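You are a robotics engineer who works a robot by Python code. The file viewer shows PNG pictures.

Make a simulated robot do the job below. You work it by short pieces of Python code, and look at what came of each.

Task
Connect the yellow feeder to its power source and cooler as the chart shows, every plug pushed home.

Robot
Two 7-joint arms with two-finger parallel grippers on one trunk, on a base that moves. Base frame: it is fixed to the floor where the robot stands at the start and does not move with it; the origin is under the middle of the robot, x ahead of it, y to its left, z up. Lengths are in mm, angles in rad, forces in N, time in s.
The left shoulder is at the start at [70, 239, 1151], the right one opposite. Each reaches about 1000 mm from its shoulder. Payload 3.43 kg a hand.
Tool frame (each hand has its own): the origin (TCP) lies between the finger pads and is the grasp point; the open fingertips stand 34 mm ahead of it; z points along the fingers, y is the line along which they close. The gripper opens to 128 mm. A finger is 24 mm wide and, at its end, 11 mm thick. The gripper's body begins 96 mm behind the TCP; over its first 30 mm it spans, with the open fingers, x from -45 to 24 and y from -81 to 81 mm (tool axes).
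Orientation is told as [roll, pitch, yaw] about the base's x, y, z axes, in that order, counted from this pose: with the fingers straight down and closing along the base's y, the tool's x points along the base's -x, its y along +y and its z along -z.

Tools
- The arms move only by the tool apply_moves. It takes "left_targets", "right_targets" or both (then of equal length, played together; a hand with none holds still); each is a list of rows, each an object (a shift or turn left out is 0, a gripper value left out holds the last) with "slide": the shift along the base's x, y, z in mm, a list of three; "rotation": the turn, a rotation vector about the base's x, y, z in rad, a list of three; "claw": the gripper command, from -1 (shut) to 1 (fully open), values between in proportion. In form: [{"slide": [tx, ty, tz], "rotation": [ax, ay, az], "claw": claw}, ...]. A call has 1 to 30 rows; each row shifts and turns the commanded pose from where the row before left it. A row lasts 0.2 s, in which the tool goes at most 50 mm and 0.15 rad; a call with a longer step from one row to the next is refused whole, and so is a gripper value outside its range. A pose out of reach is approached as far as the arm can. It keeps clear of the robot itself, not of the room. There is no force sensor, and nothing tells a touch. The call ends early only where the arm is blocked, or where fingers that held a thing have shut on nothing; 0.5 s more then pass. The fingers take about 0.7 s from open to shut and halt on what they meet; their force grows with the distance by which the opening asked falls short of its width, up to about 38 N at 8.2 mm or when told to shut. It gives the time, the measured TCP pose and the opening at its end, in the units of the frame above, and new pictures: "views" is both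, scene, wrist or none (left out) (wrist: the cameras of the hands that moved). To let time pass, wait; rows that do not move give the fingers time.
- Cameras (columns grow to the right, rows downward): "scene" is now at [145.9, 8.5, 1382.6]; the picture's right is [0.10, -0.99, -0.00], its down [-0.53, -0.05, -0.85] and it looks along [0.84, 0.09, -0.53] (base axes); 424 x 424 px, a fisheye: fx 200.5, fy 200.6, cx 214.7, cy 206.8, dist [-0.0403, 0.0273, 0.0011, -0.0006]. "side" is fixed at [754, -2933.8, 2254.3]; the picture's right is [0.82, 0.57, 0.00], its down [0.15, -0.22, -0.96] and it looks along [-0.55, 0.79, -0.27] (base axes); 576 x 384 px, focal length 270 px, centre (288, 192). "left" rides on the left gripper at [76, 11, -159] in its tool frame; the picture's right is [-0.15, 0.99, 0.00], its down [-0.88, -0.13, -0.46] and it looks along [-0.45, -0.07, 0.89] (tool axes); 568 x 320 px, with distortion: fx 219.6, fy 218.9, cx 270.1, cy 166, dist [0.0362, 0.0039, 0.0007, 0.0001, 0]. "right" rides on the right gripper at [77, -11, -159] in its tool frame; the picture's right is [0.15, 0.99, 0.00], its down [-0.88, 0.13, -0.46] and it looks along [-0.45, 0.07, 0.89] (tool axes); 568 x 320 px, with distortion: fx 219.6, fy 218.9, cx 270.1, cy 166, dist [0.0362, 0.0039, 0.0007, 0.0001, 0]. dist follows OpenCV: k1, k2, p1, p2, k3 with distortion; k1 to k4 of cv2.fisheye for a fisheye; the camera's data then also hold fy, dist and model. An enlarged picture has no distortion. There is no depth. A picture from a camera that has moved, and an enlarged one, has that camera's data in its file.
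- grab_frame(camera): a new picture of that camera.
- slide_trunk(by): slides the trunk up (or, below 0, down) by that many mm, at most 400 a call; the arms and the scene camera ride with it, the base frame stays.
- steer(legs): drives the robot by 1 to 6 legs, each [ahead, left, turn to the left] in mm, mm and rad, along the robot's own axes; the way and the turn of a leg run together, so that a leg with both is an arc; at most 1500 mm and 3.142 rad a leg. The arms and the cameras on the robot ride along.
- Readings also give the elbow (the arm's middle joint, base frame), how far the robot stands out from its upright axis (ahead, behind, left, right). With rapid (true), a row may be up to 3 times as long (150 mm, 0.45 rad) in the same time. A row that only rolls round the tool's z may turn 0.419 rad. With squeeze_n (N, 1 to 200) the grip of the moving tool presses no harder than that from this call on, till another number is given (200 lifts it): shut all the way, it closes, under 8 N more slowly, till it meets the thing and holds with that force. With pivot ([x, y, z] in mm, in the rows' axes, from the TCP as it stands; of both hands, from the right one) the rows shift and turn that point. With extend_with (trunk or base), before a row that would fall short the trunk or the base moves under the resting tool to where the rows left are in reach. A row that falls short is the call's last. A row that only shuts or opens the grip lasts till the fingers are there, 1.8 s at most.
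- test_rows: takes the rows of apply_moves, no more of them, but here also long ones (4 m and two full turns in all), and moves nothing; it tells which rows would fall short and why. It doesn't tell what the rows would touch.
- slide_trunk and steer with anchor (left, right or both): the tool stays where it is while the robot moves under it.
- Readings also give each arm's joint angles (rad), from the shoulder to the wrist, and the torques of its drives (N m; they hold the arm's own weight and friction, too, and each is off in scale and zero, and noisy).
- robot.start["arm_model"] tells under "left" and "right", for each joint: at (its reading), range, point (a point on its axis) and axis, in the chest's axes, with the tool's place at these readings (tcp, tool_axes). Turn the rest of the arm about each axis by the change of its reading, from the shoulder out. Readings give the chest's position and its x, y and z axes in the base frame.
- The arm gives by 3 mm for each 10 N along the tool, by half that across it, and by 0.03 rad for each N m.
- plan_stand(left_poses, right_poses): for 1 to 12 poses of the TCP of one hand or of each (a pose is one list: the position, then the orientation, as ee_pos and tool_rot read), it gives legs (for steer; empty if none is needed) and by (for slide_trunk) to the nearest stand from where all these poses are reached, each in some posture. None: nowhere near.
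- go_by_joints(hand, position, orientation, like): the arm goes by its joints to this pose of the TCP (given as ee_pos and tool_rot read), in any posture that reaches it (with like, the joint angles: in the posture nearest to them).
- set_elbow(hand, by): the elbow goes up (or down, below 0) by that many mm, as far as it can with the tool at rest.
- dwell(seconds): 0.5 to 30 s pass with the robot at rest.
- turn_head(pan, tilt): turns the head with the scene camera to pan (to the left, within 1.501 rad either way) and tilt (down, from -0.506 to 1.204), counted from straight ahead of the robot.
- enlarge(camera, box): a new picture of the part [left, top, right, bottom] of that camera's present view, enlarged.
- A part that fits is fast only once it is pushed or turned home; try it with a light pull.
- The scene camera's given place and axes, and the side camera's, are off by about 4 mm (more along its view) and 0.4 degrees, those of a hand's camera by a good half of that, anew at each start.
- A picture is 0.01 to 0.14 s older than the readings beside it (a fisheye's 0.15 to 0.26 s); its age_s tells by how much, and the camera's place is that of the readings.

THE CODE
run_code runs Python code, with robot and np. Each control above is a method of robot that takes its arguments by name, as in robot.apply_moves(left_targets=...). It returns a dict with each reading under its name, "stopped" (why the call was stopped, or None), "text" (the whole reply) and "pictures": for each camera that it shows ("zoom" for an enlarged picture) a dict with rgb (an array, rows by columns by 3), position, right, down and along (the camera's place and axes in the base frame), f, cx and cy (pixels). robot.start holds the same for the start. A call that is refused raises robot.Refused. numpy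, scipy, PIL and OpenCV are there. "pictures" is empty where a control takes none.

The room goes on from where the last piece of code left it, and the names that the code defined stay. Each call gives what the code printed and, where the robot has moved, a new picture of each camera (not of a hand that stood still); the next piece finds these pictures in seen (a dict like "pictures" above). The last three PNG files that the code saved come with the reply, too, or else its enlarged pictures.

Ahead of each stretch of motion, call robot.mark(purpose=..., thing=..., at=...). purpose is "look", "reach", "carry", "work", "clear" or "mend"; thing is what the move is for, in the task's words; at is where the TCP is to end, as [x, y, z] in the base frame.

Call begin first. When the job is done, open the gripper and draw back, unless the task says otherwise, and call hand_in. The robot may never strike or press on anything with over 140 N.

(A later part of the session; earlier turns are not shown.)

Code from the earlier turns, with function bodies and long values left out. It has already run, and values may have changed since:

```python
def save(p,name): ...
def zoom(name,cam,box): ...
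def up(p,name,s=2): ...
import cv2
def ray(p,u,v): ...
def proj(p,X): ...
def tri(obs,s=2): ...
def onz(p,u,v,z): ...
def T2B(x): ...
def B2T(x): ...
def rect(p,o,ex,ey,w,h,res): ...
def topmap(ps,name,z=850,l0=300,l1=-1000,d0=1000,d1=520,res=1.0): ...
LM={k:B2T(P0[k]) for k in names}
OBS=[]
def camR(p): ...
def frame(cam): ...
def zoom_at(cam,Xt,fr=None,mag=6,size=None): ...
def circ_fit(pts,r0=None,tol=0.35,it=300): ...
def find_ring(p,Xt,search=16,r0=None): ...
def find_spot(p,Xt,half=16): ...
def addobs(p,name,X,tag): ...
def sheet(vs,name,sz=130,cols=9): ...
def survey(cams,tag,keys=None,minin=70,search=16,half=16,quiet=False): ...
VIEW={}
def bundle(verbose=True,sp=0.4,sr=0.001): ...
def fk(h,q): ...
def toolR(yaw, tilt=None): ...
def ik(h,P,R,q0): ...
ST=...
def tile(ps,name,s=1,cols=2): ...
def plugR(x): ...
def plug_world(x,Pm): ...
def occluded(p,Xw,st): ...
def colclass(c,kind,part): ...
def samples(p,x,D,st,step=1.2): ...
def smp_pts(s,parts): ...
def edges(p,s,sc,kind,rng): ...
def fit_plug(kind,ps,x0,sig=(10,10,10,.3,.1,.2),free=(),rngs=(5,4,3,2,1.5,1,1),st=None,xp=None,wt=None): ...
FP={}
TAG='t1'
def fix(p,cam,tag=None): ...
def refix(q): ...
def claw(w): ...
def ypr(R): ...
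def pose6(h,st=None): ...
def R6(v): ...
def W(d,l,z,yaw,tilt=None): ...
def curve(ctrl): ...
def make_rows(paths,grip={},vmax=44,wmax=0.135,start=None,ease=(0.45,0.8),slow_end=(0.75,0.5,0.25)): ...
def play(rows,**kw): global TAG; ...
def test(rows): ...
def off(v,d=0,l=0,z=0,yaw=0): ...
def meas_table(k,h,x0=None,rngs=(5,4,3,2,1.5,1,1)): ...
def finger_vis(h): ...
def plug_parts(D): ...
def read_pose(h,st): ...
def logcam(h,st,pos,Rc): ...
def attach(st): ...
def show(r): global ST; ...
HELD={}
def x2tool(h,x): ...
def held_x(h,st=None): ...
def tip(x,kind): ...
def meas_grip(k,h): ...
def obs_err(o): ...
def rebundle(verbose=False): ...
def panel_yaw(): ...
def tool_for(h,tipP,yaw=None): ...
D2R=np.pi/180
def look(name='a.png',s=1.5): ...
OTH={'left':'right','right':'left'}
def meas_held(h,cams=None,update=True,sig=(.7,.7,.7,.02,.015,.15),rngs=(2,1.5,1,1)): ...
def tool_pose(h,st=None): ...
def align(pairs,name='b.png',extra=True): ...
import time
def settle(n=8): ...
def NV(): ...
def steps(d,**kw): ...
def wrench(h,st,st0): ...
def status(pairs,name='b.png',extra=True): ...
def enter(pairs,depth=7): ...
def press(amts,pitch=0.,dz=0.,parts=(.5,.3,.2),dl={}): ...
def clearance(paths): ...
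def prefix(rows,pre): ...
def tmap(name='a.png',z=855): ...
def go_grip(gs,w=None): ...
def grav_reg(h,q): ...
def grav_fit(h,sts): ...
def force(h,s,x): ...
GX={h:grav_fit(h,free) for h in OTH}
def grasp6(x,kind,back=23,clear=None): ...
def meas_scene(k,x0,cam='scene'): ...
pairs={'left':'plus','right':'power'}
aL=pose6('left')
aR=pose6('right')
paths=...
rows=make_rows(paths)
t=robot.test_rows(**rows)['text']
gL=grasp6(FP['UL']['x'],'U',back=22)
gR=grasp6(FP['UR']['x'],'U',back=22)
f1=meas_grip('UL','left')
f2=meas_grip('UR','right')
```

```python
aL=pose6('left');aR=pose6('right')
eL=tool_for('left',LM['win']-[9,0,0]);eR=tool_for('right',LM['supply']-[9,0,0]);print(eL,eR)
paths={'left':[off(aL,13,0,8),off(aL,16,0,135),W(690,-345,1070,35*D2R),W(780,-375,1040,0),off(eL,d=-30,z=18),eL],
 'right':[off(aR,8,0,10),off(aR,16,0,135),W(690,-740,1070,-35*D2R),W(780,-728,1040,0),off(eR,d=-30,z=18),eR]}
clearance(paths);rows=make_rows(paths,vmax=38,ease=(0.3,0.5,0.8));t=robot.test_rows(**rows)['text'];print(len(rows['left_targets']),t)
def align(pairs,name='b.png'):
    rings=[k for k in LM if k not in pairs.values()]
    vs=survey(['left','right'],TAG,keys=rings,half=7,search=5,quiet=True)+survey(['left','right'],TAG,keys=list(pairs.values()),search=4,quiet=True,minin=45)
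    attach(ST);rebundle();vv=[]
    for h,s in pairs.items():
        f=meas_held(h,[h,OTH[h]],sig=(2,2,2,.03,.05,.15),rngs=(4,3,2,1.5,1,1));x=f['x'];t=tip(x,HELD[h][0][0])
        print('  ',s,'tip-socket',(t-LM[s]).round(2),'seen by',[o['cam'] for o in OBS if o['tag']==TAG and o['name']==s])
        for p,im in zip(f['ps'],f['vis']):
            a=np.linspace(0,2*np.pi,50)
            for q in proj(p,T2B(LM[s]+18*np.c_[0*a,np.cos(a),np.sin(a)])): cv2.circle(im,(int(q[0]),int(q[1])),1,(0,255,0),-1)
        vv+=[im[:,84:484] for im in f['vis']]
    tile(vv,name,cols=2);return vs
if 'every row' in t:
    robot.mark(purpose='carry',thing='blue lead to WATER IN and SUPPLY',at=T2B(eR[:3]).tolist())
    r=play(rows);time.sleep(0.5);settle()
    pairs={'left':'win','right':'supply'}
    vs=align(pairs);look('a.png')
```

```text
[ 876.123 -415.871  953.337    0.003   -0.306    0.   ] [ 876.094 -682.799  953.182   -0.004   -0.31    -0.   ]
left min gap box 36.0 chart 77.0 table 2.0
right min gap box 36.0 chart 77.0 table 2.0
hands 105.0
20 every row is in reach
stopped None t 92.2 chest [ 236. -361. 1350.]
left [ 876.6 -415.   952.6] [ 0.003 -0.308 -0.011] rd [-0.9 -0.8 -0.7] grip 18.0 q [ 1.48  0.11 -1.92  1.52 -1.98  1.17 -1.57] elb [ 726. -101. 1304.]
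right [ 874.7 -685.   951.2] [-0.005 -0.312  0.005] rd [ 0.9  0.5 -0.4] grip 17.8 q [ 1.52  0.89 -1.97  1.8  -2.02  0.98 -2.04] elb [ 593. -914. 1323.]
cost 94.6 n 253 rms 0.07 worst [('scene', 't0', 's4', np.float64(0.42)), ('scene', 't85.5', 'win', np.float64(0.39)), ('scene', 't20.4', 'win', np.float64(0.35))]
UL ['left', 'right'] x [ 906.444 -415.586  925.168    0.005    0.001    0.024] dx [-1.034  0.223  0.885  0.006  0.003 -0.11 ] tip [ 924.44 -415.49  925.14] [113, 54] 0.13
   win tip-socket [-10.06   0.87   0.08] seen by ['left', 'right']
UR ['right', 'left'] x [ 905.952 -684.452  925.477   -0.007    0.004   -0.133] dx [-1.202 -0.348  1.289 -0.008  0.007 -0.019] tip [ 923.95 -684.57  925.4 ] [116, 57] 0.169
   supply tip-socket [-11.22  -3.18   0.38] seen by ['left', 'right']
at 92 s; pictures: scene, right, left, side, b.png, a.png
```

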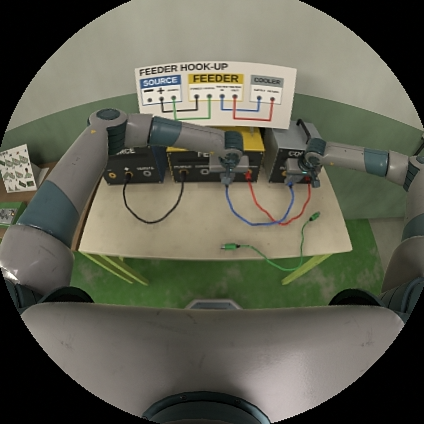

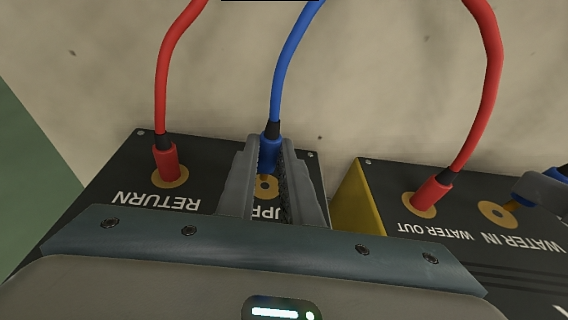

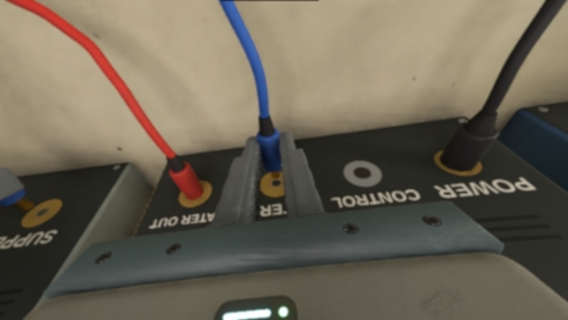

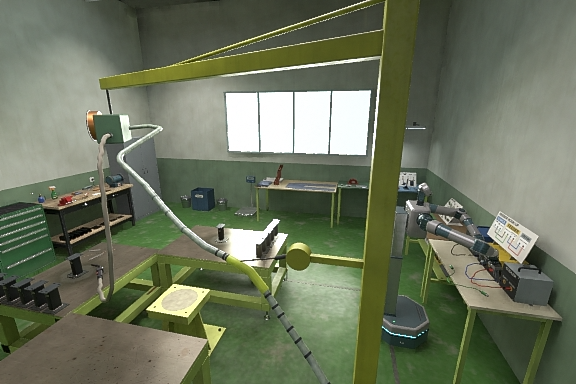

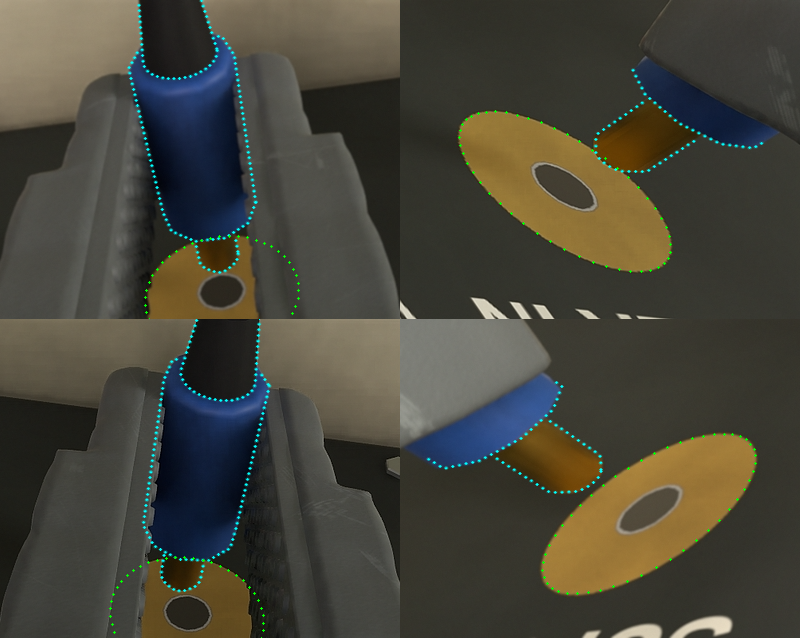

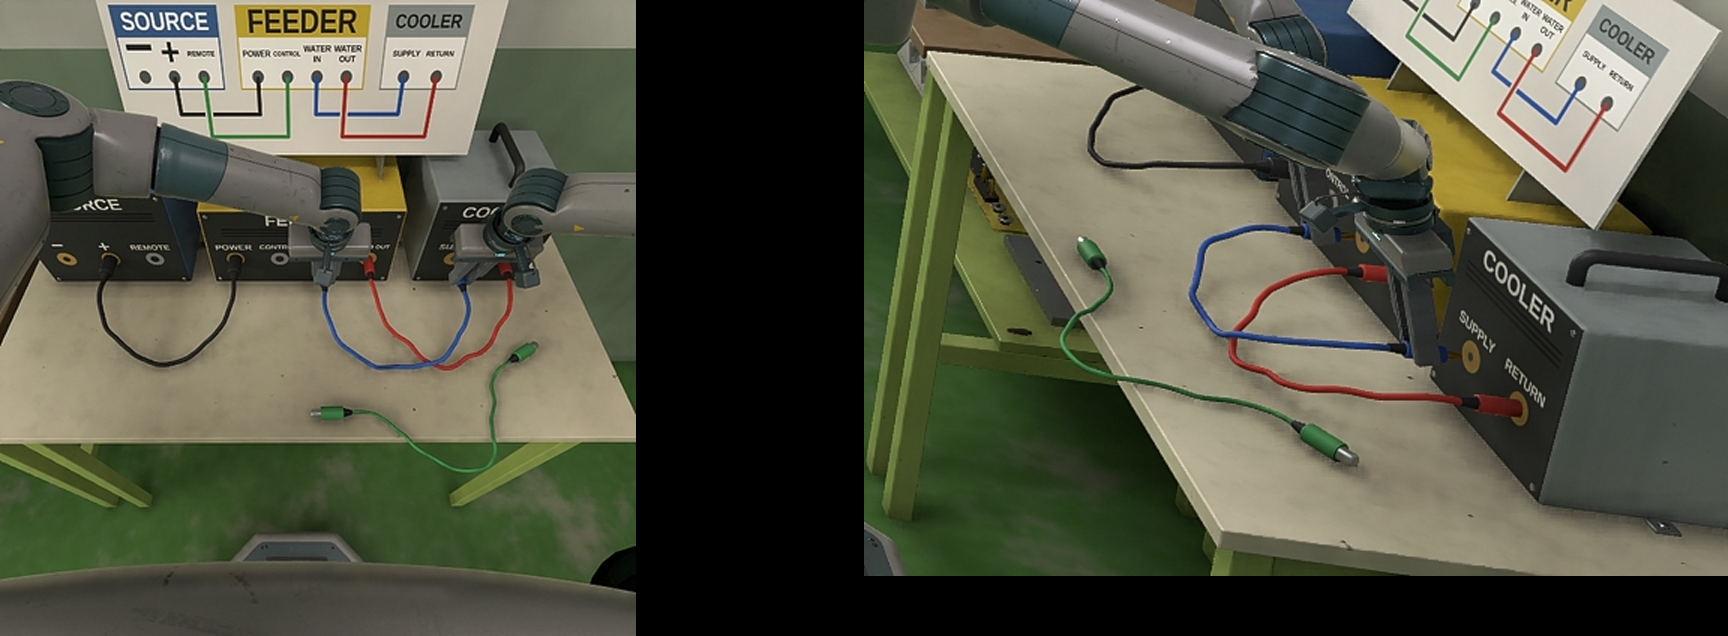

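```python
def enter(pairs,depth=7):
    rows={};n=NV()
    for h,s in pairs.items():
        x=held_x(h);t=tip(x,HELD[h][0][0]);w=np.cross(plugR(x)[:,0],n)
        if np.linalg.norm(w)<0.006: w=w*0
        e=LM[s]-t+np.cross(w,pose6(h)[:3]-t)
        rows[h+'_targets']=[dict(slide=T2B(e-4.5*n).tolist(),rotation=T2B(w).tolist())]+[dict(slide=T2B(v).tolist()) for v in (4.5*n,depth/2*n,depth/2*n)]
    r=play(rows);settle();return r
PRE=ST
robot.mark(purpose='work',thing='blue plugs into WATER IN and SUPPLY',at=T2B(eR[:3]+[27,0,0]).tolist())
enter(pairs);g=status(pairs,'a.png')
if all(-14<g[h][0]<-10 and np.linalg.norm(g[h][1:])<0.7 for h in pairs):
    press({h:-g[h][0]+10.5 for h in pairs},pitch=-0.016,dz=-0.7,parts=(.25,.25,.2,.18,.12));g=status(pairs)
```

```text
stopped None t 93.4 chest [ 236. -362. 1353.]
left [ 890.2 -416.4  952.6] [ 0.007 -0.3   -0.006] rd [ 3.2 -1.3 -0.1] grip 18.0 q [ 1.48  0.09 -1.92  1.45 -1.95  1.16 -1.63] elb [ 727. -111. 1304.]
right [ 891.5 -682.8  952.1] [-0.004 -0.314  0.005] rd [ 0.2  1.2 -1. ] grip 17.8 q [ 1.52  0.85 -1.98  1.74 -1.99  0.96 -2.07] elb [ 604. -903. 1325.]
cost 98.5 n 260 rms 0.07 worst [('scene', 't0', 's4', np.float64(0.42)), ('scene', 't85.5', 'win', np.float64(0.39)), ('scene', 't20.4', 'win', np.float64(0.35))]
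UL ['left', 'right'] x [ 921.581 -416.467  925.239    0.012    0.011    0.02 ] dx [-0.006  0.101 -0.055  0.001  0.002 -0.008] tip [ 939.58 -416.24  925.05] [106, 46] 0.156
   win shoulder-socket [-12.89  -0.11   0.22] tool moved [15.44  -1.26   0.349  0.004  0.007  0.005] F [ 2.6 -0.3  1.6]
UR ['right', 'left'] x [ 922.476 -681.238  925.226   -0.005    0.005   -0.081] dx [-0.054 -0.003 -0.118 -0.     0.001  0.052] tip [ 940.48 -681.32  925.14] [108, 42] 0.161
   supply shoulder-socket [-12.65   0.15   0.24] tool moved [16.581  3.189 -0.177  0.002 -0.001 -0.   ] F [2.2 0.1 2.2]
stopped None t 94.7 chest [ 228. -360. 1354.]
left [ 904.2 -416.7  953. ] [ 0.004 -0.3    0.004] rd [-0.1 -0.5 -1.3] grip 18.0 q [ 1.47  0.07 -1.92  1.36 -1.92  1.15 -1.7 ] elb [ 724. -122. 1296.]
right [ 903.7 -681.7  951.8] [-0.003 -0.314 -0.002] rd [-0.4  0.8 -0.1] grip 17.8 q [ 1.51  0.82 -1.97  1.66 -1.96  0.95 -2.12] elb [ 615. -891. 1320.]
cost 100.2 n 267 rms 0.07 worst [('scene', 't0', 's4', np.float64(0.42)), ('scene', 't85.5', 'win', np.float64(0.4)), ('scene', 't20.4', 'win', np.float64(0.35))]
UL ['left', 'right'] x [ 934.37  -416.396  925.131    0.011    0.011    0.028] dx [-0.119  0.072 -0.017 -0.001  0.002 -0.01 ] tip [ 952.37 -416.2   924.94] [103, 29] 0.165
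   win shoulder-socket [-0.07 -0.02  0.13] tool moved [28.382 -1.405  0.219  0.002  0.008  0.015] F [23.4 -6.  -1.5]
UR ['right', 'left'] x [ 934.912 -681.23   925.185   -0.007    0.007   -0.071] dx [-0.316 -0.124  0.01  -0.002  0.003  0.07 ] tip [ 952.91 -681.36  925.06] [110, 29] 0.167
   supply shoulder-socket [-0.16  0.18  0.21] tool moved [29.329  3.504 -0.32   0.003 -0.001 -0.008] F [23.7  1.7 -1.9]
at 95 s; pictures: scene, right, left, side, a.png, b.png
```

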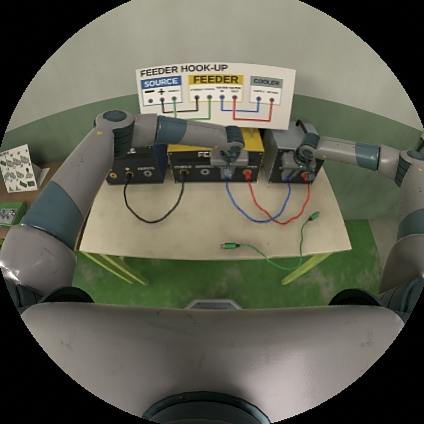

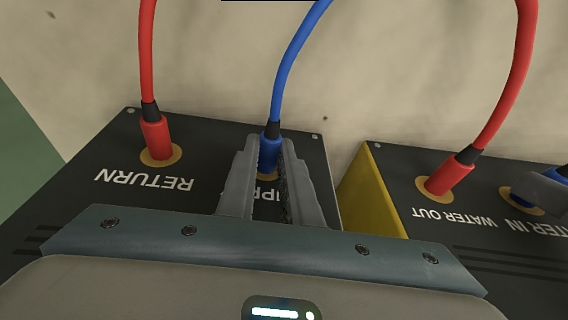

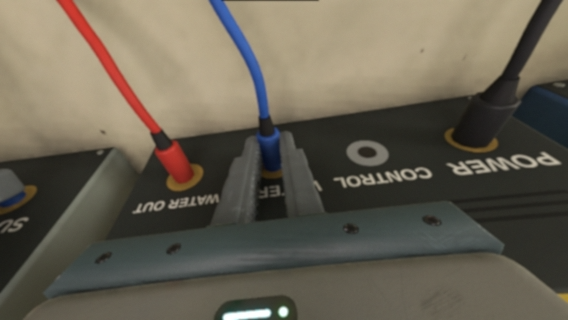

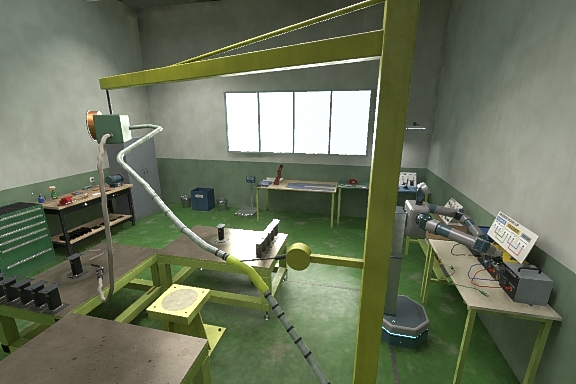

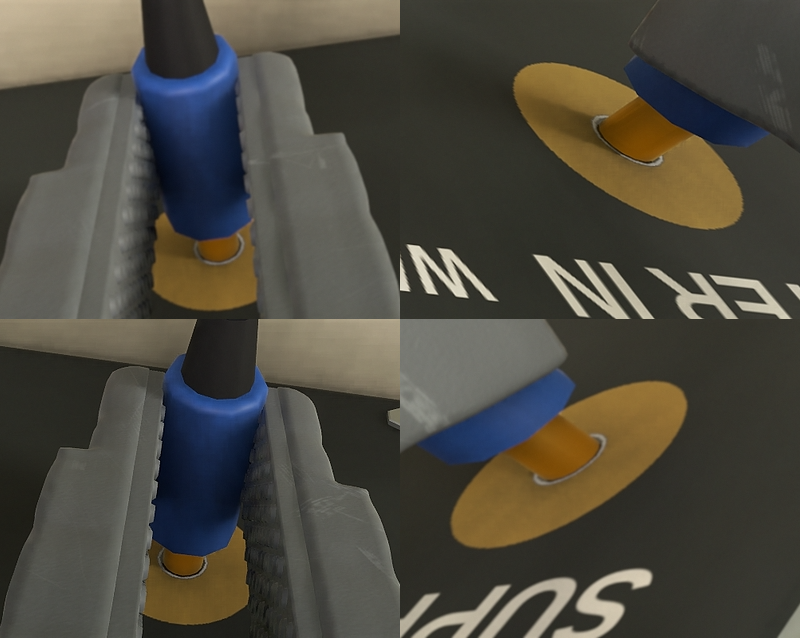

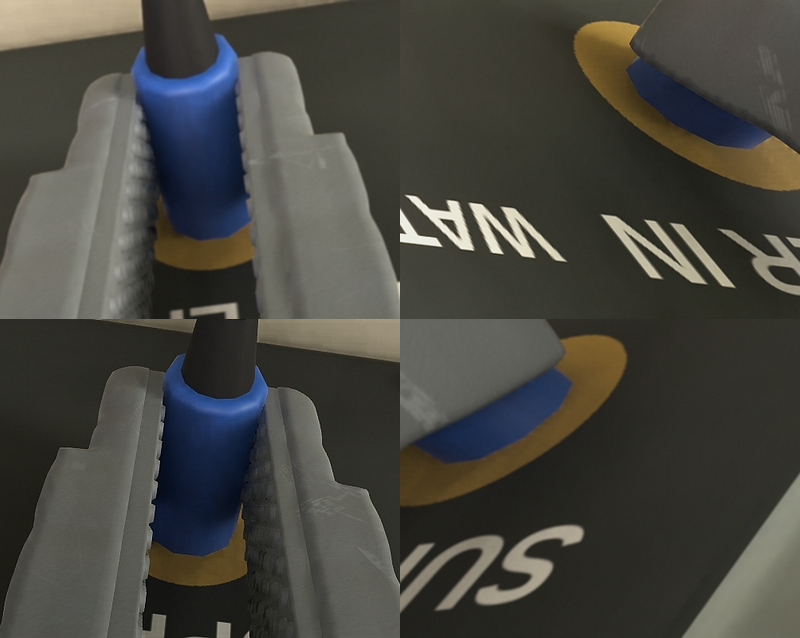

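```python
press({'left':-15.3,'right':-15.3},pitch=0.016,dz=0.7,parts=(.4,.35,.25));g=status(pairs)
vs=survey(['scene'],TAG,half=7,search=5,quiet=True);rebundle()
f1=meas_scene('GL',[629,-400,861,1.57,0,0]);f2=meas_scene('GR',[760,-818,861,-1.0,0,0]);tile(f1['vis']+f2['vis'],'c.png');tmap()
```

```text
stopped None t 95.6 chest [ 237. -362. 1352.]
left [ 903.4 -415.6  953. ] [ 0.01  -0.309 -0.002] rd [ 0.5 -1.4 -1.7] grip 18.0 q [ 1.48  0.08 -1.92  1.41 -1.95  1.16 -1.65] elb [ 729. -115. 1299.]
right [ 903.2 -683.1  951.8] [-0.007 -0.321  0.002] rd [-0.   2.1 -0.4] grip 17.8 q [ 1.51  0.84 -1.96  1.7  -1.99  0.96 -2.09] elb [ 610. -897. 1322.]
cost 107.1 n 274 rms 0.07 worst [('scene', 't0', 's4', np.float64(0.42)), ('scene', 't85.5', 'win', np.float64(0.39)), ('scene', 't20.4', 'win', np.float64(0.35))]
UL ['left', 'right'] x [ 934.526 -416.457  924.948    0.011   -0.002    0.019] dx [ 0.13  -0.043 -0.18  -0.003 -0.001 -0.014] tip [ 952.52 -416.26  924.98] [108, 27] 0.156
   win shoulder-socket [ 0.07 -0.09  0.03] tool moved [28.068 -1.313 -0.135  0.006 -0.002  0.009] F [-1.3  1.3  1.9]
UR ['right', 'left'] x [ 934.959 -681.214  925.114   -0.009   -0.004   -0.076] dx [-0.004 -0.066 -0.157 -0.002 -0.001  0.061] tip [ 952.96 -681.38  925.19] [110, 29] 0.172
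   supply shoulder-socket [-0.1   0.19  0.21] tool moved [28.941  3.47  -0.47   0.001 -0.008 -0.004] F [-2.1  1.1  3.8]
cost 116.5 n 285 rms 0.08 worst [('scene', 't95.6', 'remote', np.float64(0.42)), ('scene', 't0', 's4', np.float64(0.41)), ('scene', 't85.5', 'win', np.float64(0.4))]
GL [ 626.853 -403.757  861.122    1.603    0.003   -0.028] [173] 0.16
GR [ 760.434 -815.311  861.123   -1.022   -0.003   -0.073] [166] 0.19
at 96 s; pictures: scene, side, b.png, c.png, a.png
```

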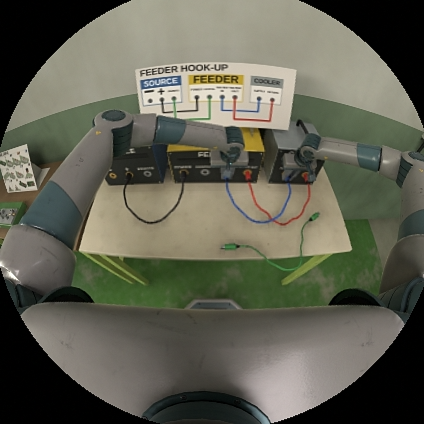

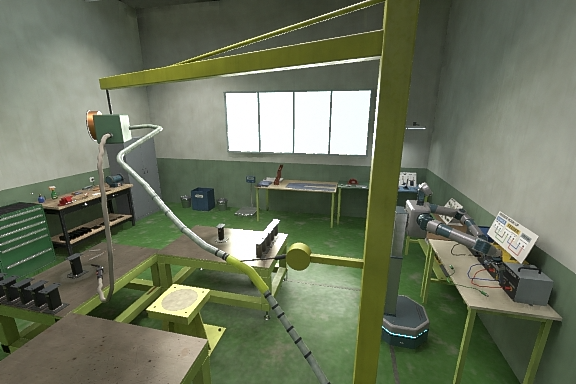

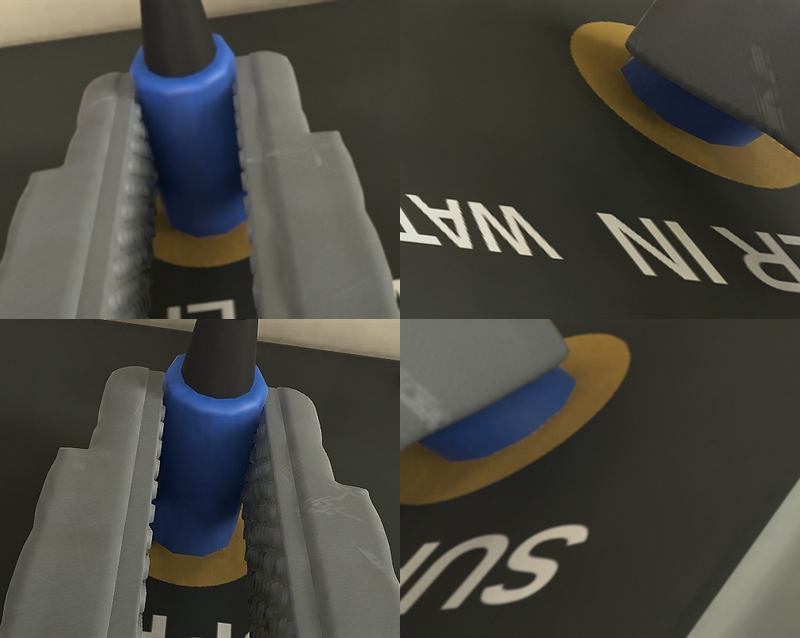

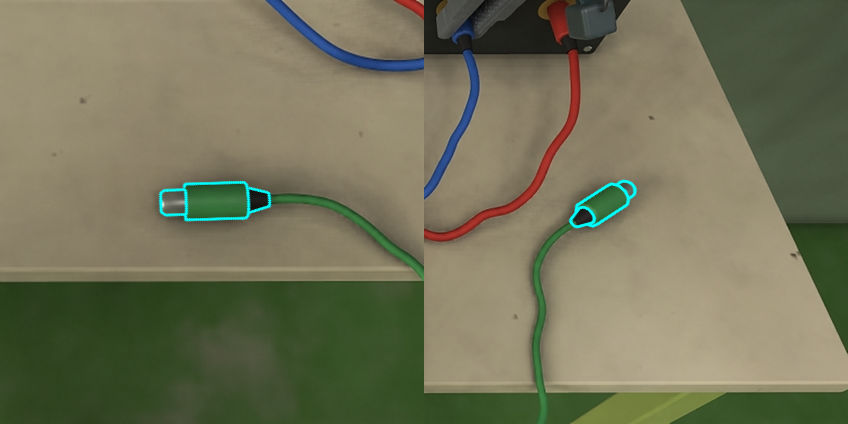

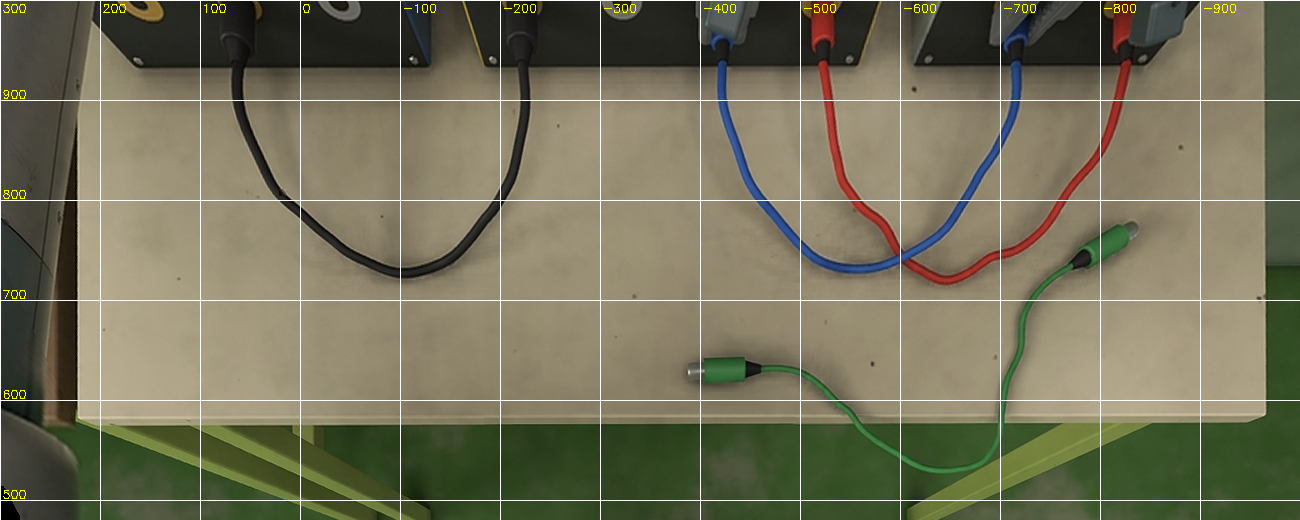

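```python
press({'left':-2,'right':-2},parts=(1,));g=status(pairs)
aL=pose6('left');aR=pose6('right');gL=grasp6(FP['GL']['x'],'G');gR=grasp6(FP['GR']['x'],'G')
def green_paths(aL,aR): return {'left':[off(aL,d=-24,z=75),W(760,-410,1035,35*D2R),off(gL,d=15,l=5,z=125,yaw=-.15),off(gL,z=42)],
 'right':[off(aR,d=-24,z=75),W(810,-770,1035,-25*D2R),off(gR,d=5,l=-5,z=125,yaw=.1),off(gR,z=46)]}
paths=green_paths(aL,aR);clearance(paths);test(make_rows(paths))
```

```text
stopped None t 96.0 chest [ 240. -363. 1352.]
left [ 904.4 -415.   951.9] [ 0.009 -0.317 -0.003] rd [ 0.3 -1.9 -0.7] grip 18.0 q [ 1.48  0.09 -1.92  1.43 -1.96  1.16 -1.64] elb [ 727. -115. 1304.]
right [ 904.2 -681.9  951. ] [-0.005 -0.326  0.005] rd [-1.1  0.9  0.2] grip 17.8 q [ 1.51  0.84 -1.96  1.72 -2.    0.96 -2.08] elb [ 607. -898. 1319.]
cost 120.2 n 292 rms 0.08 worst [('scene', 't95.6', 'remote', np.float64(0.42)), ('scene', 't0', 's4', np.float64(0.41)), ('scene', 't85.5', 'win', np.float64(0.4))]
UL ['left', 'right'] x [ 934.512 -416.303  924.84     0.011   -0.008    0.024] dx [ 0.003 -0.025 -0.153 -0.001  0.    -0.006] tip [ 952.51 -416.1   924.98] [105, 26] 0.145
   win shoulder-socket [ 0.03  0.05 -0.03] tool moved [27.941 -1.158 -0.49   0.005 -0.01   0.007] F [-7.5  2.2  2.2]
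UR ['right', 'left'] x [ 935.139 -681.276  924.889   -0.008   -0.008   -0.062] dx [-0.122 -0.072 -0.083 -0.002  0.     0.071] tip [ 953.14 -681.41  925.04] [112, 29] 0.17
   supply shoulder-socket [0.04 0.1  0.04] tool moved [29.074  3.239 -0.88   0.001 -0.013 -0.   ] F [-9.3  0.6  4.2]
left min gap box 8.0 chart 49.0 table 44.0
right min gap box 8.0 chart 49.0 table 48.0
hands 46.0
16 rows: every row is in reach
at 96 s; pictures: scene, side, b.png
```

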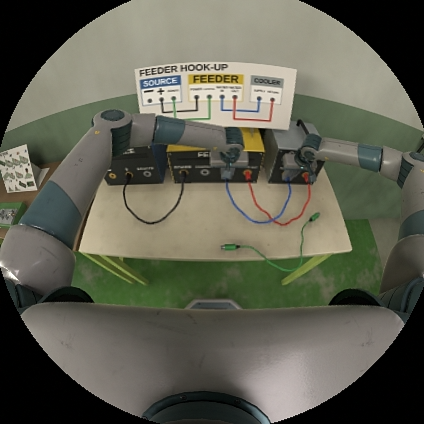

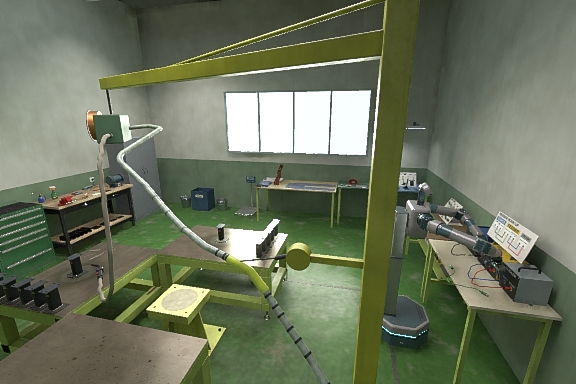

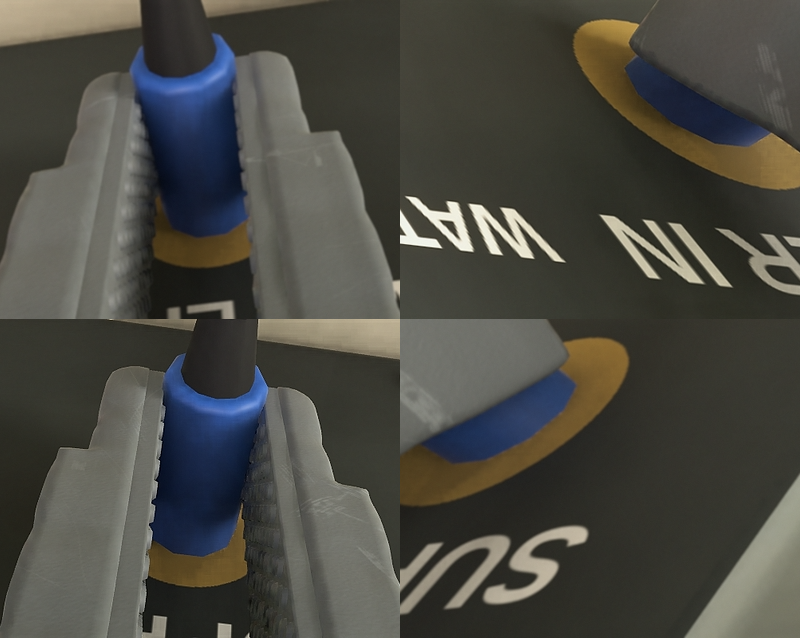

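```python
robot.mark(purpose='clear',thing='blue plugs',at=T2B(off(aL,d=-24,z=75)[:3]).tolist())
r=play({'left_targets':[dict(claw=claw(40))],'right_targets':[dict(claw=claw(40))]})
paths=green_paths(pose6('left'),pose6('right'));rows=make_rows(paths)
robot.mark(purpose='reach',thing='both plugs of the green lead',at=T2B(gR[:3]).tolist())
r=play(rows);settle()
vs=survey(['left','right'],TAG,half=7,search=5,quiet=True);rebundle()
f1=meas_table('GL','left');f2=meas_table('GR','right');tile(f1['vis']+f2['vis'],'b.png');look('a.png')
```

```text
stopped None t 97.1 chest [ 237. -362. 1353.]
left [ 899.1 -415.6  952.8] [ 0.006 -0.306 -0.004] rd [ 1.6 -2.  -0.3] grip 39.8 q [ 1.48  0.09 -1.92  1.43 -1.95  1.16 -1.64] elb [ 727. -115. 1304.]
right [ 899.3 -681.1  952.7] [-0.009 -0.317  0.008] rd [ 0.9  0.7 -0.2] grip 39.6 q [ 1.51  0.84 -1.96  1.71 -1.98  0.96 -2.08] elb [ 607. -898. 1319.]
stopped None t 101.0 chest [ 236. -362. 1351.]
left [ 628.2 -436.5  929.3] [ 1.601 -0.312 -0.001] rd [-0.4  0.2 -0.8] grip 39.8 q [ 1.33 -0.09 -1.88  1.77 -1.76  1.64  0.38] elb [ 709. -189. 1238.]
right [ 744.3 -790.   930.8] [-1.015 -0.311 -0.003] rd [-0.1  2.4  0.5] grip 39.6 q [ 1.46  1.09 -2.    2.04 -2.17  1.29 -0.99] elb [ 521. -964. 1312.]
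cost 124.8 n 296 rms 0.07 worst [('scene', 't95.6', 'remote', np.float64(0.42)), ('scene', 't0', 's4', np.float64(0.42)), ('scene', 't85.5', 'win', np.float64(0.4))]
GL [ 626.581 -403.208  861.216    1.603   -0.004    0.035] [166] 0.12 in tool [-11.2  -0.1  74.9]
GR [ 760.695 -815.24   861.219   -1.026    0.      -0.153] [168] 0.12 in tool [-7.9 -0.1 76.1]
at 101 s; pictures: scene, right, left, side, b.png, a.png
```

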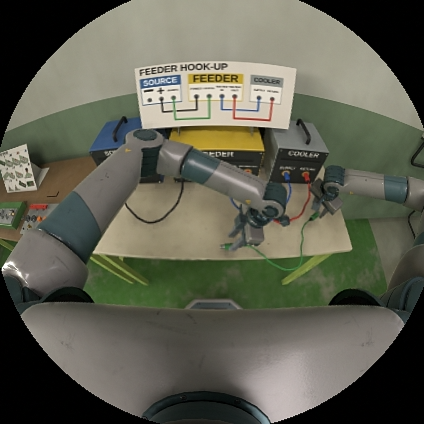

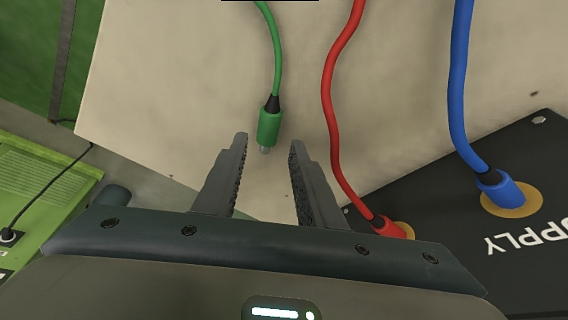

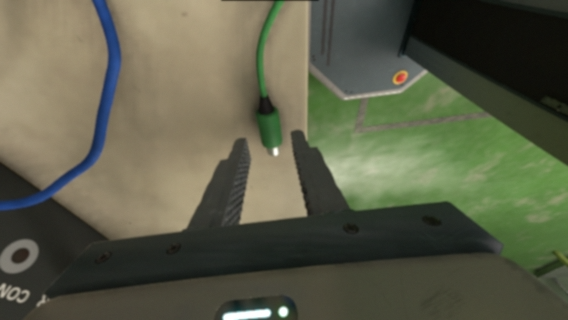

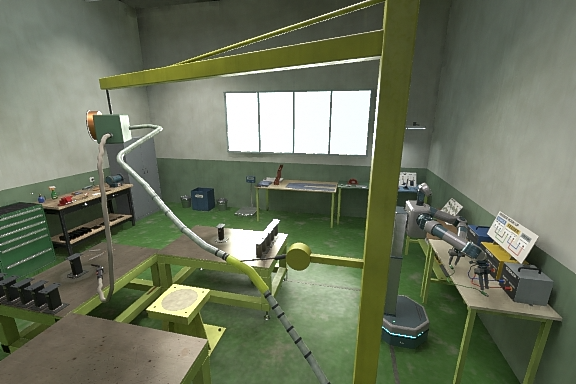

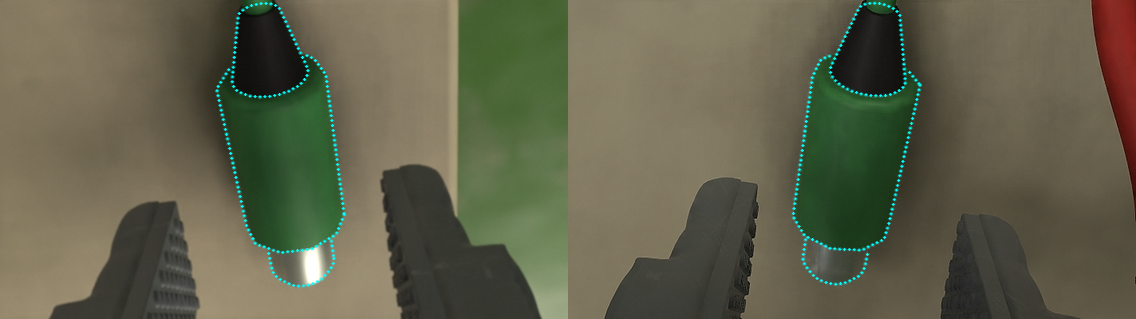

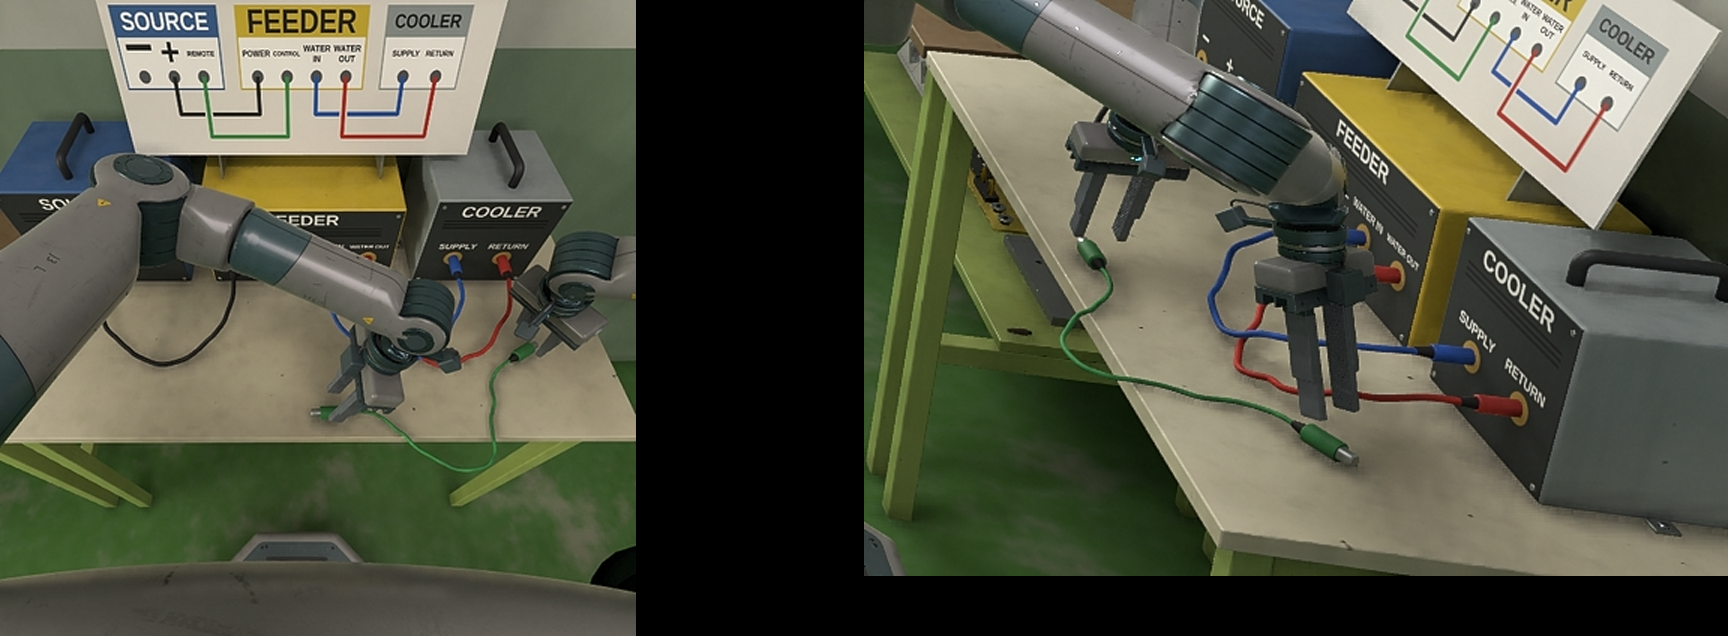

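```python
gL=grasp6(FP['GL']['x'],'G',back=22,clear=1.0);gR=grasp6(FP['GR']['x'],'G',back=22,clear=1.0)
r=go_grip({'left':gL,'right':gR})
print([force(h,ST,GX[h])[0] for h in OTH])
vs=survey(['left','right'],TAG,half=7,search=5,quiet=True);rebundle()
f1=meas_grip('GL','left');f2=meas_grip('GR','right');tile([f1['vis'][0],f2['vis'][0]],'b.png')
aL=pose6('left');aR=pose6('right')
eL=tool_for('left',LM['remote']-[9,0,0]);eR=tool_for('right',LM['control']-[9,0,0]);print(eL,eR)
paths={'left':[off(aL,10,5,150),W(735,-190,1070,35*D2R),W(805,eL[1]-5,1035,0),off(eL,d=-25,z=15),eL],
 'right':[off(aR,-5,0,150),W(745,-520,1070,-28*D2R),W(805,eR[1]-10,1035,0),off(eR,d=-25,z=15),eR]}
clearance(paths);rows=make_rows(paths,vmax=40,ease=(0.3,0.5,0.8));test(rows)
```

```text
stopped None t 102.9 chest [ 236. -362. 1350.]
left [ 628.4 -432.4  887.2] [ 1.602 -0.314 -0.001] rd [-0.6 -0.5 -1.4] grip 21.7 q [ 1.27 -0.09 -1.93  1.71 -1.82  1.59  0.35] elb [ 702. -192. 1214.]
right [ 743.8 -788.9  889. ] [-1.024 -0.318 -0.   ] rd [ 1.5  1.5 -2.1] grip 22.1 q [ 1.4   1.05 -2.04  1.98 -2.24  1.22 -0.94] elb [ 533. -956. 1294.]
[array([ 0.7, -0.7,  0.9]), array([ 0.5, -0.8, -1.3])]
cost 138.9 n 297 rms 0.07 worst [('scene', 't95.6', 'remote', np.float64(0.42)), ('scene', 't0', 's4', np.float64(0.42)), ('scene', 't85.5', 'win', np.float64(0.4))]
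GL [ 625.23  -399.94   861.238    1.608   -0.018    0.083] [0.131 0.344 0.277 0.004 0.007 0.041] [139] 0.167 in tool [-21.72  -0.5   35.15] [-0.956  0.003  0.293]
GR [ 761.419 -815.283  861.238   -1.027   -0.016   -0.085] [0.228 0.296 0.279 0.004 0.007 0.038] [137] 0.152 in tool [-21.44   1.36  36.3 ] [-0.955 -0.003  0.298]
[877.641 -70.756 952.045  -0.     -0.297  -0.   ] [ 878.14  -327.698  953.014    0.005   -0.302    0.   ]
left min gap box 35.0 chart 76.0 table 2.0
right min gap box 34.0 chart 75.0 table 4.0
hands 43.0
20 rows: every row is in reach
at 103 s; pictures: scene, right, left, side, b.png
```

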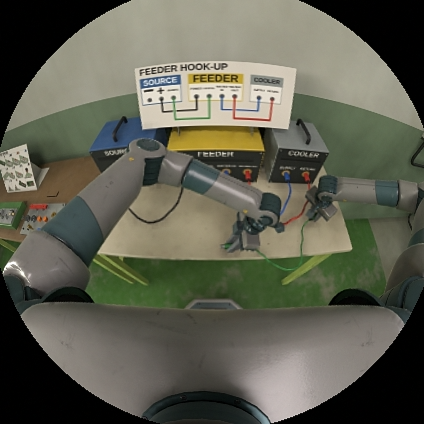

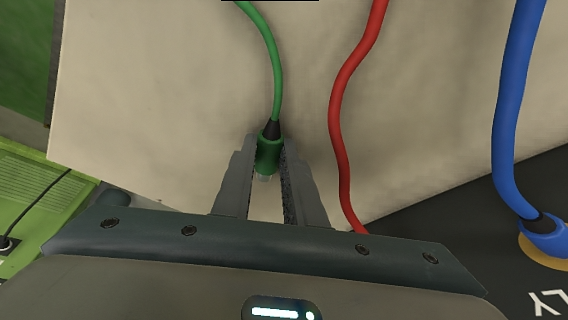

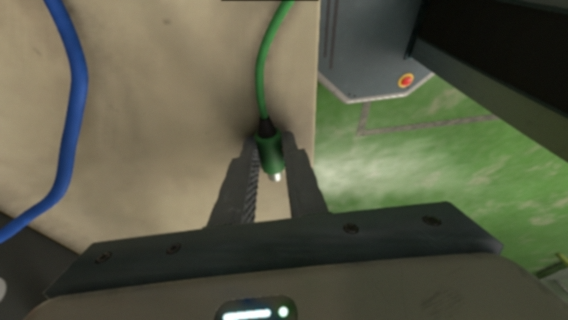

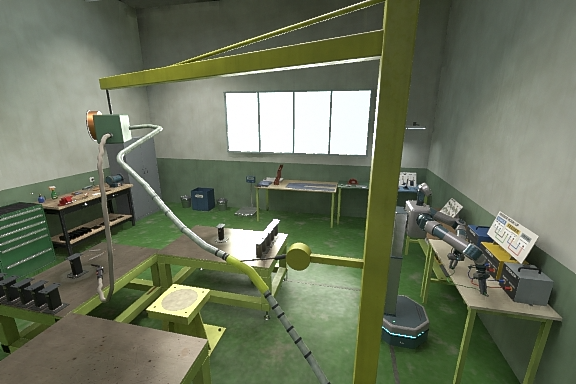

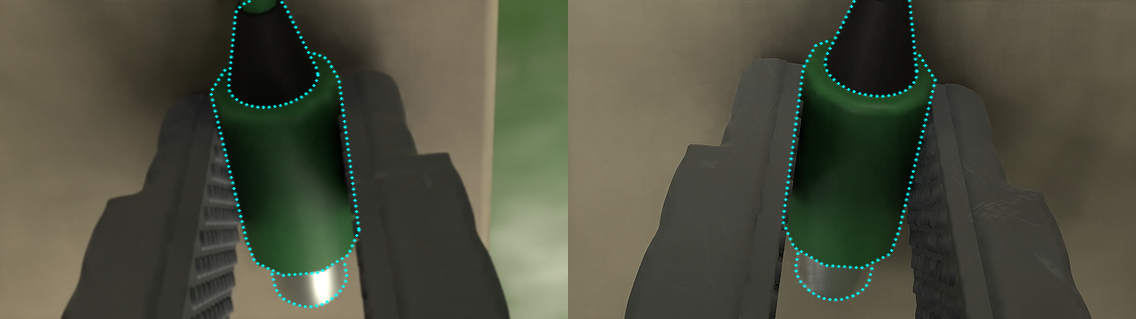

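```python
OBS[:]=[o for o in OBS if o['tag']!=TAG]
for h in OTH: VIEW.pop((h,TAG),None)
rebundle()
aL=pose6('left');aR=pose6('right')
eL=tool_for('left',LM['remote']-[9,0,0]);eR=tool_for('right',LM['control']-[9,0,0])
for e in (eL,eR): e[4]=-0.31;e[2]-=1
paths={'left':[off(aL,10,5,150),W(735,-190,1070,35*D2R),W(805,eL[1]-5,1035,0),off(eL,d=-25,z=15),eL],
 'right':[off(aR,-5,0,150),W(745,-520,1070,-28*D2R),W(805,eR[1]-10,1035,0),off(eR,d=-25,z=15),eR]}
rows=make_rows(paths,vmax=40,ease=(0.3,0.5,0.8))
robot.mark(purpose='carry',thing='green lead to REMOTE and CONTROL',at=T2B(eR[:3]).tolist())
r=play(rows);time.sleep(0.5);settle()
pairs={'left':'remote','right':'control'}
vs=align(pairs);look('a.png')
```

```text
cost 124.8 n 296 rms 0.07 worst [('scene', 't95.6', 'remote', np.float64(0.42)), ('scene', 't0', 's4', np.float64(0.42)), ('scene', 't85.5', 'win', np.float64(0.4))]
stopped None t 108.2 chest [ 237. -358. 1348.]
left [876.2 -71.9 951.7] [ 0.003 -0.31   0.003] rd [ 0.2 -0.4 -1.1] grip 21.7 q [ 1.56  0.81 -2.03  1.81 -2.03  0.99 -1.94] elb [ 618.  171. 1329.]
right [ 879.3 -328.   951.7] [-0.001 -0.31   0.002] rd [-0.6 -0.   0.2] grip 22.1 q [ 1.47  0.16 -1.89  1.56 -2.01  1.2  -1.59] elb [ 726. -638. 1295.]
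cost 129.6 n 308 rms 0.07 worst [('scene', 't95.6', 'remote', np.float64(0.42)), ('scene', 't0', 's4', np.float64(0.41)), ('scene', 't85.5', 'win', np.float64(0.39))]
GL ['left', 'right'] x [906.406 -70.643 926.299   0.012  -0.001  -0.017] dx [-1.798  0.193  1.642  0.005  0.011 -0.105] tip [922.4  -70.45 926.32] [133, 61] 0.128
   remote tip-socket [-11.21   0.87   1.39] seen by ['left', 'right']
GR ['right', 'left'] x [ 908.883 -326.834  925.147   -0.005   -0.001   -0.117] dx [-1.418 -0.184  1.359 -0.002  0.007 -0.034] tip [ 924.88 -326.92  925.16] [136, 63] 0.118
   control tip-socket [-9.39 -0.71  0.27] seen by ['left', 'right']
at 108 s; pictures: scene, right, left, side, b.png, a.png
```

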